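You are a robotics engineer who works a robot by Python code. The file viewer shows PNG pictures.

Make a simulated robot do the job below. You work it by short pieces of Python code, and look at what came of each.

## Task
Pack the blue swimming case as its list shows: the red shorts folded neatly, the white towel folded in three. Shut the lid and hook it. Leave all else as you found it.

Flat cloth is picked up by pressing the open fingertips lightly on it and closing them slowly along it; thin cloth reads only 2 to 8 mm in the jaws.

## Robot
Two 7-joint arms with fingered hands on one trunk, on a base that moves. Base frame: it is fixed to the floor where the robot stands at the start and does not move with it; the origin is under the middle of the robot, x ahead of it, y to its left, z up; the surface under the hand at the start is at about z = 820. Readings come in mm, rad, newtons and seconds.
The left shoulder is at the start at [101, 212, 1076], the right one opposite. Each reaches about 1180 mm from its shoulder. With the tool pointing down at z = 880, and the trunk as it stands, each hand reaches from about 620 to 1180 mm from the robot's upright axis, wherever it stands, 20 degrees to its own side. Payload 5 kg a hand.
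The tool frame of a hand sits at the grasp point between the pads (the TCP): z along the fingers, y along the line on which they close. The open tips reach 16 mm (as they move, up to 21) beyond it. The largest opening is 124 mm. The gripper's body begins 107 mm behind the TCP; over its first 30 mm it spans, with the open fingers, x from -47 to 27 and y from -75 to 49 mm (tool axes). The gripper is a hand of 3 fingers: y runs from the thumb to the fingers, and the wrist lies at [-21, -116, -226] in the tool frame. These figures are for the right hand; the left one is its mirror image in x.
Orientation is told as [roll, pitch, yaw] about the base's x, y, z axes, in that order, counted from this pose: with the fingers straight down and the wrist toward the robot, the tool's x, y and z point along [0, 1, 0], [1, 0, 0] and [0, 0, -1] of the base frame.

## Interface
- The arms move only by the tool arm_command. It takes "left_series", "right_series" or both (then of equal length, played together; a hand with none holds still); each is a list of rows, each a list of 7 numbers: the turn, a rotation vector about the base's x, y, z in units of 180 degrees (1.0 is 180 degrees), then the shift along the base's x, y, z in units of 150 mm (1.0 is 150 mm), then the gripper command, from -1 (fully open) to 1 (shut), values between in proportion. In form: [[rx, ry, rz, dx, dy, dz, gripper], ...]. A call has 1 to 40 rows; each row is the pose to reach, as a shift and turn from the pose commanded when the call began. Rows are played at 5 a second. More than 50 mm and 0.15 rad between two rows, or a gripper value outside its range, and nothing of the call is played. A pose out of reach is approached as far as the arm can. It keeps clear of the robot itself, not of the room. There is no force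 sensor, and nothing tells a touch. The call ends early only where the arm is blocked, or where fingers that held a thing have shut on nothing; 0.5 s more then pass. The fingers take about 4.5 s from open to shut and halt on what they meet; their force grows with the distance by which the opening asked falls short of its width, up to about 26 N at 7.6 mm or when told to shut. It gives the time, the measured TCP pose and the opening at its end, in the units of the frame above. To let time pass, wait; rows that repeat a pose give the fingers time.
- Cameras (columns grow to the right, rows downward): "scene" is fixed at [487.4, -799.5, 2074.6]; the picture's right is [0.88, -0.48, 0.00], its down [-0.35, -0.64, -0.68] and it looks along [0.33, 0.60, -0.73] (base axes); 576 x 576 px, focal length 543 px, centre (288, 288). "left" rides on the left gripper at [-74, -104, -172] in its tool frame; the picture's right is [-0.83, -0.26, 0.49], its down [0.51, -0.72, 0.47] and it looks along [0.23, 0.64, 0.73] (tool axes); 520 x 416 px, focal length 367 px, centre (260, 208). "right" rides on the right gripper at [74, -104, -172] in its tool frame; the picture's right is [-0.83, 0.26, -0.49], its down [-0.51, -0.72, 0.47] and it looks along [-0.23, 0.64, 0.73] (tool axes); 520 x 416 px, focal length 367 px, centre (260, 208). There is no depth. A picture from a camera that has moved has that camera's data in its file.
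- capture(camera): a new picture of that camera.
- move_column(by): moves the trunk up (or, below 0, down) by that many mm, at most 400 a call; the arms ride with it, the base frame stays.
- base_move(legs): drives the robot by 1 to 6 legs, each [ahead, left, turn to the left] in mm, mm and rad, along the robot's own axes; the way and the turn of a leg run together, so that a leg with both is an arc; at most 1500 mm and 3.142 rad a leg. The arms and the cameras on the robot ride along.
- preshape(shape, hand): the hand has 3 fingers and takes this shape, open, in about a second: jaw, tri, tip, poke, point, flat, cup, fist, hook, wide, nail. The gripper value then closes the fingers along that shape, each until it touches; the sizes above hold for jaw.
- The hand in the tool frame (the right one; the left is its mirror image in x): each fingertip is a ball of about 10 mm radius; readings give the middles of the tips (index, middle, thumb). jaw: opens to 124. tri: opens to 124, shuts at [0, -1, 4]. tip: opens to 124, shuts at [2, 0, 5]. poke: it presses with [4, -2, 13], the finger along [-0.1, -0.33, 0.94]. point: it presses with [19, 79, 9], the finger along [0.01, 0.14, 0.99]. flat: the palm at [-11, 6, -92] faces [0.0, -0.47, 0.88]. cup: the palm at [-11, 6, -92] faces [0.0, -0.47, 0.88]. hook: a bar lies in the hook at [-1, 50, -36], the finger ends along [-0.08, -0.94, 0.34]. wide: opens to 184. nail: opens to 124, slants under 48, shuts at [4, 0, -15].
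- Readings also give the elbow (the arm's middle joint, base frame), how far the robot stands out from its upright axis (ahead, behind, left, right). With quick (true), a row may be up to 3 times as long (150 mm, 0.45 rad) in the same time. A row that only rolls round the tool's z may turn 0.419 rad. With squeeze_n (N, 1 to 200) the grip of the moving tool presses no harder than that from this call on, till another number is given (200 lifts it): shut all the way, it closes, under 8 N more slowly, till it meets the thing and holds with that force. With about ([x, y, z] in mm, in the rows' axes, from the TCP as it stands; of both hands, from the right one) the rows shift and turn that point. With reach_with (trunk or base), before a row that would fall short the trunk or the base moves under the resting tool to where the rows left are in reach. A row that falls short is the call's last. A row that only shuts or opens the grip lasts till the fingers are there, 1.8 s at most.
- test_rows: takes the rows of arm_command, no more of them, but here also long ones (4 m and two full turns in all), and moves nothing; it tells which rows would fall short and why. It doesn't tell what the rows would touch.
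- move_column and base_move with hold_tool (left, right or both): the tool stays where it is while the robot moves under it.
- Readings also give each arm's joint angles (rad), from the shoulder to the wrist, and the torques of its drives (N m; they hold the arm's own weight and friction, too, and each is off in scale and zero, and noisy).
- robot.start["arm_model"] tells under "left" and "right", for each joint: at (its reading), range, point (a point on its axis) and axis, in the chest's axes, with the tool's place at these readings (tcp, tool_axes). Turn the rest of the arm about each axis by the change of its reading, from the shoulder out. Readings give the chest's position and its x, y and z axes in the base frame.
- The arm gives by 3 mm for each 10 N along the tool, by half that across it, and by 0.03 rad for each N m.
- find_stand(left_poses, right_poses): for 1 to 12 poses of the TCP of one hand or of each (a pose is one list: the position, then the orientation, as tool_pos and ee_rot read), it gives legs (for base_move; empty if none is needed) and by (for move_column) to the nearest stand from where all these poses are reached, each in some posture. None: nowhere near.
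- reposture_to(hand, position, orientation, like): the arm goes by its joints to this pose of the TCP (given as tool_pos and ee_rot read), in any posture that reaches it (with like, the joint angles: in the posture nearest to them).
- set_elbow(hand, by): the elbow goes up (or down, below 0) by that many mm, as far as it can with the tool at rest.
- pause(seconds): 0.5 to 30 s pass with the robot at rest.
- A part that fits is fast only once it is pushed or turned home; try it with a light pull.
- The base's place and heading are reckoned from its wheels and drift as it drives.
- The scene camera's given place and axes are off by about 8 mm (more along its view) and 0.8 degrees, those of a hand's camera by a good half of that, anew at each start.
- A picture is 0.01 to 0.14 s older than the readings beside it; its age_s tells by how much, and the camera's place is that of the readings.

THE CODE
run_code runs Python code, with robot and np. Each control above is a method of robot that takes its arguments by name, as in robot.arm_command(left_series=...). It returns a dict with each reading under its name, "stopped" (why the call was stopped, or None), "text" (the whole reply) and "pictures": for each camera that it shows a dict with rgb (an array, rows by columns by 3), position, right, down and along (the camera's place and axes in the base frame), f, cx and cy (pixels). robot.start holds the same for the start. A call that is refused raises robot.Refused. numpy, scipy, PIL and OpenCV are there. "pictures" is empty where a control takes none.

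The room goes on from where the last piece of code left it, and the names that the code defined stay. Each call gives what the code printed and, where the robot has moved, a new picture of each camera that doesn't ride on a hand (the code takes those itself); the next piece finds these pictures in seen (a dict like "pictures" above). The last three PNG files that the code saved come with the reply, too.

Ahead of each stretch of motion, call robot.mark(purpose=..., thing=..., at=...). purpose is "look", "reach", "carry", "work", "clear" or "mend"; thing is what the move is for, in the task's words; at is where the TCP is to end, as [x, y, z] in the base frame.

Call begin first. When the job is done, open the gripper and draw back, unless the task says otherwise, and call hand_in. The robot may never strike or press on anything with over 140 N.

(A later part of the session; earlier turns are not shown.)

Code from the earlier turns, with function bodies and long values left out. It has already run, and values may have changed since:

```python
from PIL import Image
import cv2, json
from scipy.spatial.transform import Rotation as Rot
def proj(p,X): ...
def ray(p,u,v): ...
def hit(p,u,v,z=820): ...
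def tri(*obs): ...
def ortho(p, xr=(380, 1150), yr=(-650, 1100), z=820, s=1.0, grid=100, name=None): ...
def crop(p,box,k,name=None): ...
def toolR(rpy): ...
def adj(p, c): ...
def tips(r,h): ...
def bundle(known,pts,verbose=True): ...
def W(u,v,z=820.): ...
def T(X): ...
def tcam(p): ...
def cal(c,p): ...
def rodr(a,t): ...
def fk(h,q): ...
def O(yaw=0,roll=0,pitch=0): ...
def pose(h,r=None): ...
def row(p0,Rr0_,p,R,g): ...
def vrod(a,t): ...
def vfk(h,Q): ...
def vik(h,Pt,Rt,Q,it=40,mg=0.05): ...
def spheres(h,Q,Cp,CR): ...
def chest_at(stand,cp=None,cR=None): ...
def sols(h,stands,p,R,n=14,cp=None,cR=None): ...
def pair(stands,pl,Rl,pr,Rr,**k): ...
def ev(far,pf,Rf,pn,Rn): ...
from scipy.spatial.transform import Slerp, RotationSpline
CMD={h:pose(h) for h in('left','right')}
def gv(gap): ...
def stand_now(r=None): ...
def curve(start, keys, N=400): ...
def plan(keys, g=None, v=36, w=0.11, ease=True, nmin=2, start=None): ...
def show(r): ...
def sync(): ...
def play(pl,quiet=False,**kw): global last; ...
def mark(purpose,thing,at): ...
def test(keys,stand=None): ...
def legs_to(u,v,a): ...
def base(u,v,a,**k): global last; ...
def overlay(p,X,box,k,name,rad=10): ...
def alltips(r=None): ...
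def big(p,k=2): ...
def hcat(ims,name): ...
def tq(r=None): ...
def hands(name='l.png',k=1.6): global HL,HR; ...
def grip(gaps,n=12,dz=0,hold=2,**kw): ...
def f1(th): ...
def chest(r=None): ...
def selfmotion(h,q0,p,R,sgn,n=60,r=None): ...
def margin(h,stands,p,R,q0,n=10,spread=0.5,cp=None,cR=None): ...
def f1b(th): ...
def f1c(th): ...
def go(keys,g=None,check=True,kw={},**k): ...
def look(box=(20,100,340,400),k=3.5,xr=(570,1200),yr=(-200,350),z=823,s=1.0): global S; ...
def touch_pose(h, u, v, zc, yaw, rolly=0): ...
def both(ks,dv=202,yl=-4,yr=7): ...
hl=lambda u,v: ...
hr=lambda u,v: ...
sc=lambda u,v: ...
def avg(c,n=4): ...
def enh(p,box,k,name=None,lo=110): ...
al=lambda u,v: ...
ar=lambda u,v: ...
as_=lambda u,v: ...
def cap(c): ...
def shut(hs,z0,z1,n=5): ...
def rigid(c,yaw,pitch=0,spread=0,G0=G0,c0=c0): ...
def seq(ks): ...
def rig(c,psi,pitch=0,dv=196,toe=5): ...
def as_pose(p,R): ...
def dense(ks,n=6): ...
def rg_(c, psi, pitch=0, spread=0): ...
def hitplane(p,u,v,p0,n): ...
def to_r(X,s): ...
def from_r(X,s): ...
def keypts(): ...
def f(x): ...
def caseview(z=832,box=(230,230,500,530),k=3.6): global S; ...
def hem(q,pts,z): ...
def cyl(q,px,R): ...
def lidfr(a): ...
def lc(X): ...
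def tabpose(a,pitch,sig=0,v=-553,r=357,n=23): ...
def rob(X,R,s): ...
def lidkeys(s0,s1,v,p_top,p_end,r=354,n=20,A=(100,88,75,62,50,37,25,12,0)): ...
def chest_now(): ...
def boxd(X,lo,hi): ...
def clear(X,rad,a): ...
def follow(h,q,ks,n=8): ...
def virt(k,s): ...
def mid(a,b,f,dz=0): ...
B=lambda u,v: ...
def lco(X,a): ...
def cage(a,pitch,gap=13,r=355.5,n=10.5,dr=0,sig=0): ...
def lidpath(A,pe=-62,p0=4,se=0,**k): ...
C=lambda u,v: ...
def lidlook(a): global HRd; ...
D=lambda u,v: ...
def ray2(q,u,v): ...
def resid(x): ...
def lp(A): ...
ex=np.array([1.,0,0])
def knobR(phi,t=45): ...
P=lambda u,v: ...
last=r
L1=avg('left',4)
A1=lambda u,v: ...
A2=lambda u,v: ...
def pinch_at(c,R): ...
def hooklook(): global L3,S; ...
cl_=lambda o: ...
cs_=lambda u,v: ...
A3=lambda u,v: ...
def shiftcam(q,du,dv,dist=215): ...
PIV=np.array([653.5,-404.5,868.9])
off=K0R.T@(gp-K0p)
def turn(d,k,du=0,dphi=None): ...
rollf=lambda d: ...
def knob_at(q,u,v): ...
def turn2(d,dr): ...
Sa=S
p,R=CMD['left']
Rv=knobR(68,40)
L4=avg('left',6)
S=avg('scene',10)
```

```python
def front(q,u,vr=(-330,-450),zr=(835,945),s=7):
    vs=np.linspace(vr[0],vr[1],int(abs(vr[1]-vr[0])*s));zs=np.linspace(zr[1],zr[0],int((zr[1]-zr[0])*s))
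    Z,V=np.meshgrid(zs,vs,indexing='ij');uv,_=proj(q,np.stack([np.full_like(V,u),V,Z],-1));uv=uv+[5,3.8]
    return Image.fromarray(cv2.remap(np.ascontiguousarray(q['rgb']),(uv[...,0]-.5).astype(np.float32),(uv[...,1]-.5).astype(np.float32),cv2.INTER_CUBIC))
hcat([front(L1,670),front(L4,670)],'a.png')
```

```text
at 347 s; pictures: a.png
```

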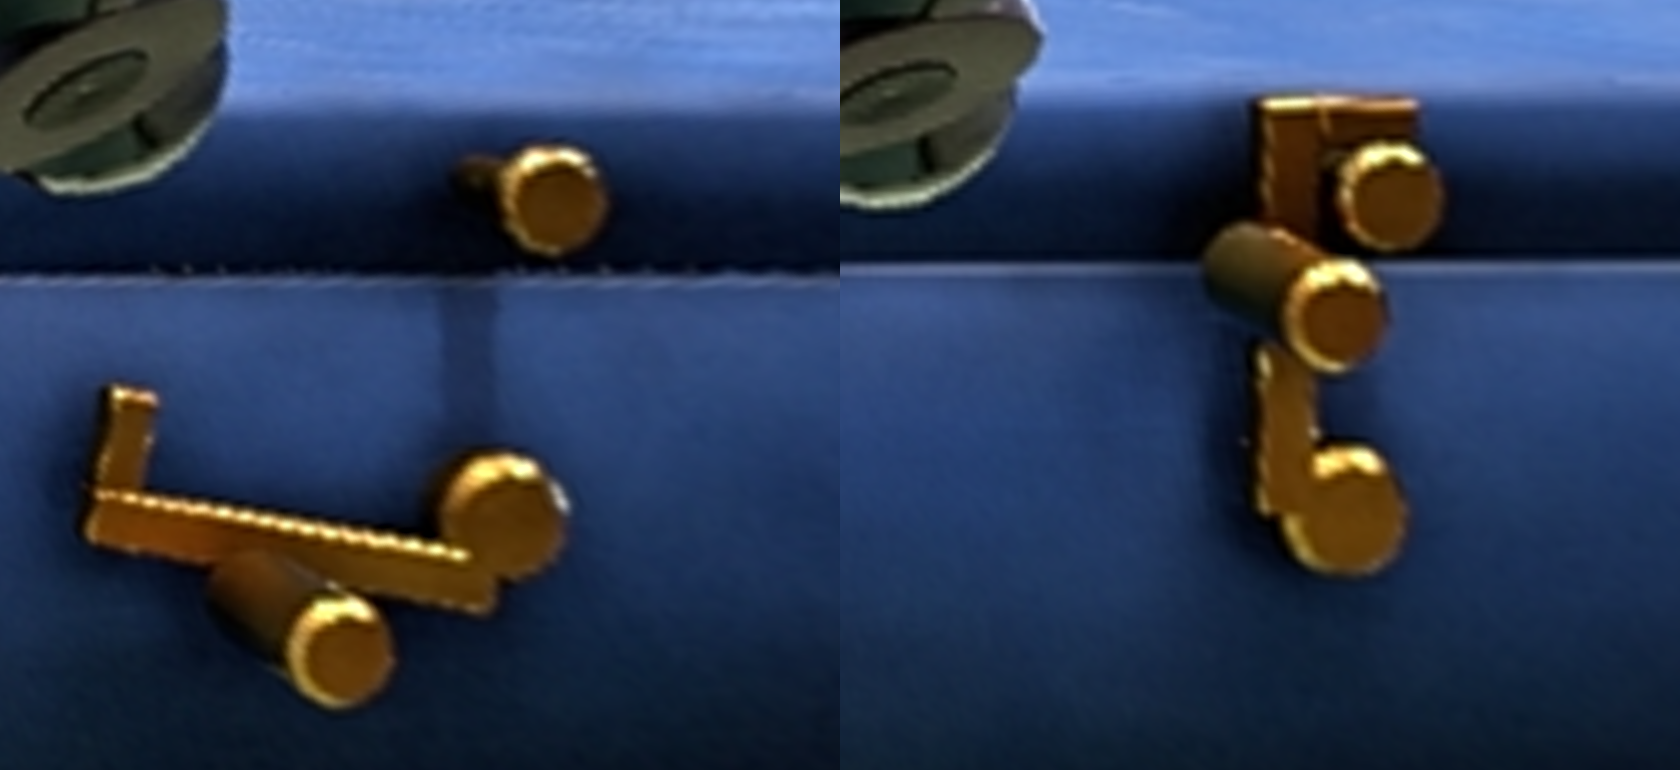

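```python
mark('clear','lid of the swimming case',(590,-570,1040))
p,R=CMD['right']
play({'right':[(p+np.array([-1,0,1.6])*d,R,g) for d,g in[(1,gv(19)),(2.5,gv(26)),(4,gv(32))]]},quiet=True)
p,R=CMD['right'];pl_,Rl_=CMD['left']
keys={'right':[(p+[-32,-1,6],R),(p+[-62,-8,50],O(1.6,0,-55)),(np.array([590,-575,1050.]),O(0,0,-32))],
      'left':[(pl_+[2,12,14],Rl_),mid((pl_,Rl_),(np.array([580,-230,1070.]),O(-40,0,-30)),0.5),(np.array([580,-230,1070.]),O(-40,0,-30))]}
go(keys,g={'right':[gv(48),gv(85),-1],'left':[gv(80),gv(100),-1]},v=17,w=0.09)
S=avg('scene',10);crop(S,(190,270,480,540),3.6,'a.png');hands()
```

```text
['right hand would fall short: row 7, 8, 9, 10, 11, 12, 13 (row 7: joint 4 at its end (1 is at the shoulder); short by 7.0 mm and 0.035 rad; the last pose is in reach with the trunk moved by 150.0 mm; with reach_with the robot looks for a place from which the rows are in reach)']
Traceback (most recent call last):
  File "code139", line 7, in <module>
    go(keys,g={'right':[gv(48),gv(85),-1],'left':[gv(80),gv(100),-1]},v=17,w=0.09)
    ~~^^^^^^^^^^^^^^^^^^^^^^^^^^^^^^^^^^^^^^^^^^^^^^^^^^^^^^^^^^^^^^^^^^^^^^^^^^^^
  File "code23", line 7, in go
    if t!=['every row is in reach']: print(t);raise RuntimeError('not in reach; nothing moved')
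                                              ^^^^^^^^^^^^^^^^^^^^^^^^^^^^^^^^^^^^^^^^^^^^^^^^^
RuntimeError: not in reach; nothing moved
at 348 s; pictures: scene
```

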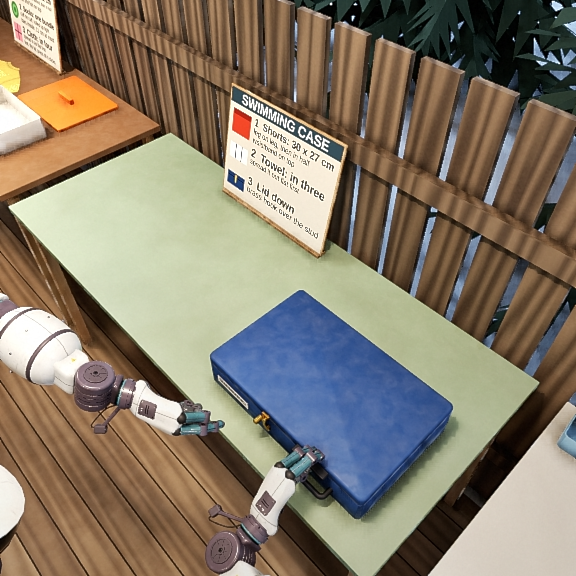

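```python
p,R=CMD['right'];pl_,Rl_=CMD['left'];endL=(np.array([590,-215,1090.]),O(-35,0,-25))
keys={'right':[(p+[-27,-1,5],R),(p+[-34,-8,52],O(1.6,0,-54)),(np.array([645,-585,1100.]),O(0,0,-18))],
      'left':[(pl_+[3,12,14],Rl_),mid((pl_,Rl_),endL,0.45),endL]}
mark('clear','lid of the swimming case',(645,-585,1100))
go(keys,g={'right':[gv(44),gv(70),-1],'left':[gv(78),gv(95),-1]},v=17,w=0.09)
S=avg('scene',10);crop(S,(190,270,480,540),3.6,'a.png');hands()
```

```text
left [ 590.3 -215.  1089.5] err [ 0.3  0.  -0.5] [ 0.2 -0.1 -0.1] gap 120.0 tipz [1111.  1142.1 1063.4] elbow [ 193.  248. 1245.]
right [ 644.6 -584.5 1099.8] err [-0.4  0.5 -0.2] [0.1 0.  0.1] gap 117.5 tipz [1116.6 1117.6 1075.7] elbow [  319. -1012.  1173.]
t 352.4 stand [ -46.9 -410.3    1.7] [("left joints allow a turn about the tool's z of", [3.665, -2.094]), ("right joints allow a turn about the tool's z of", [1.745, -4.189])]
at 362 s; pictures: scene, a.png, l.png
```

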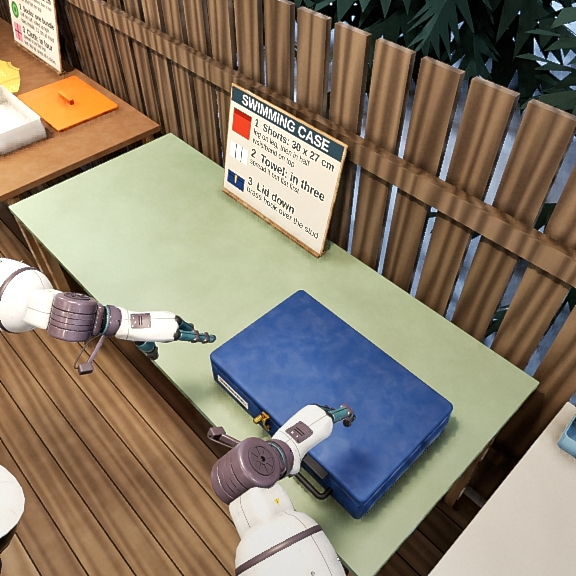

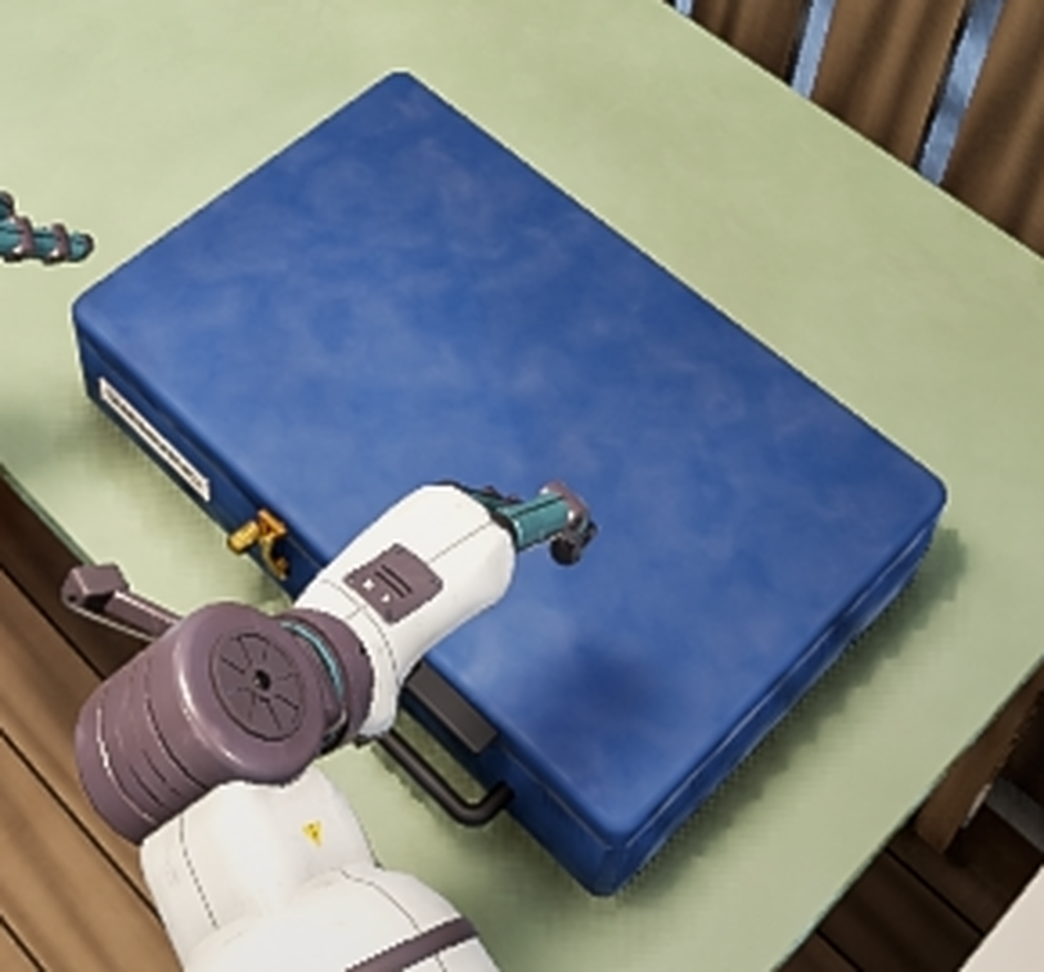

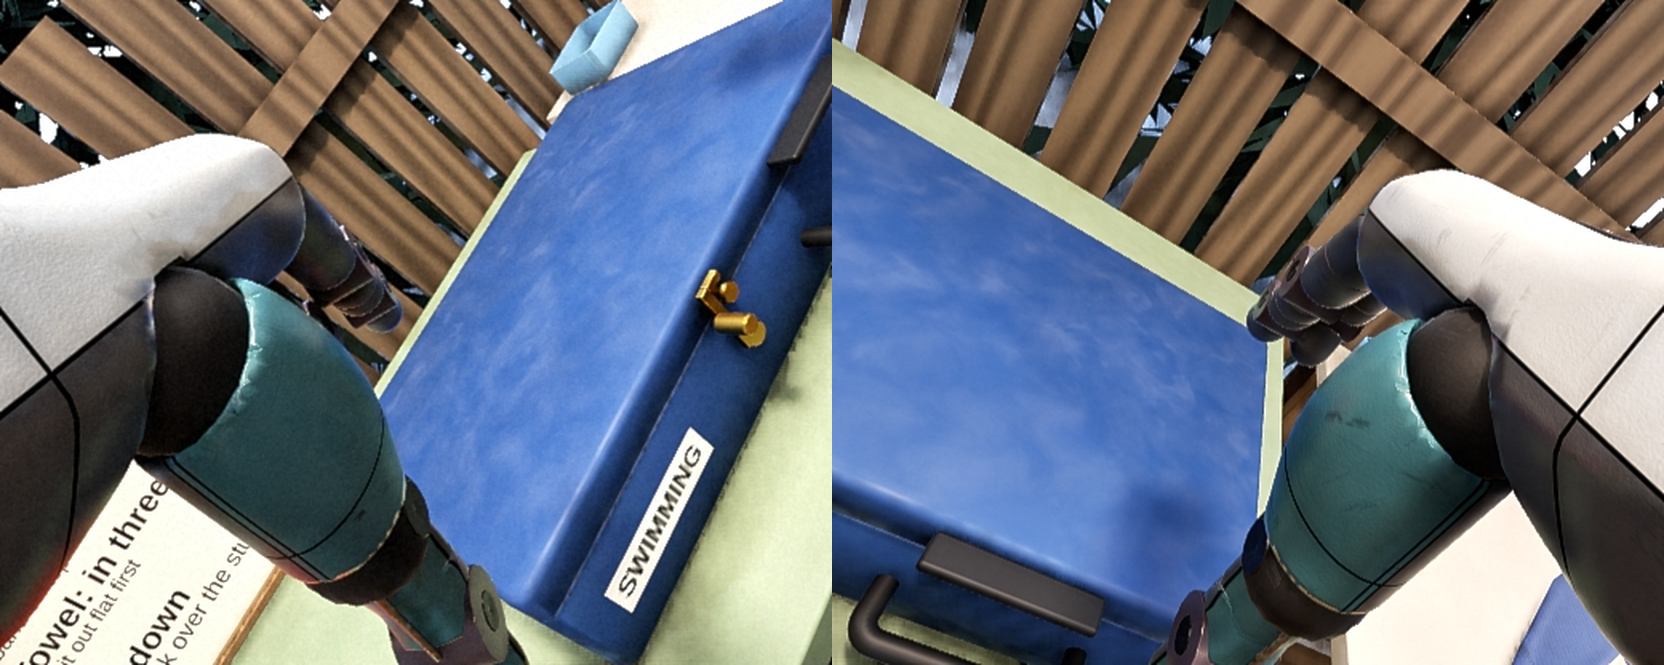

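```python
S=avg('scene',6);hcat([big(robot.start['pictures']['scene'],1.5),big(S,1.5)],'a.png')
```

```text
at 368 s; pictures: a.png
```

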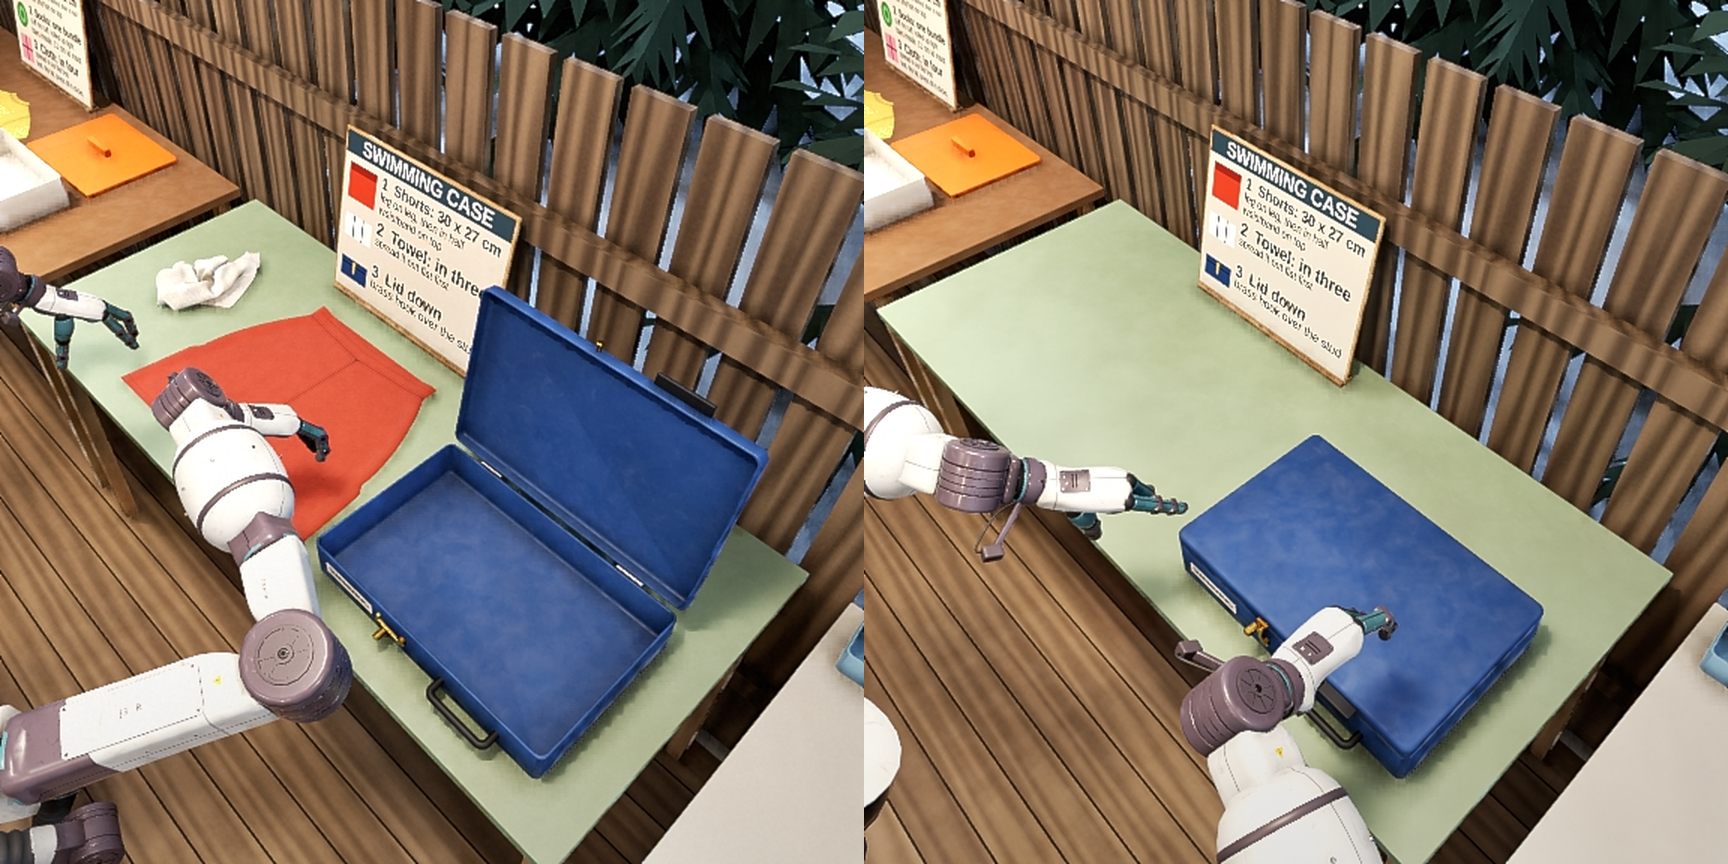

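Request:
hand_in()

```text
Handed in.
```

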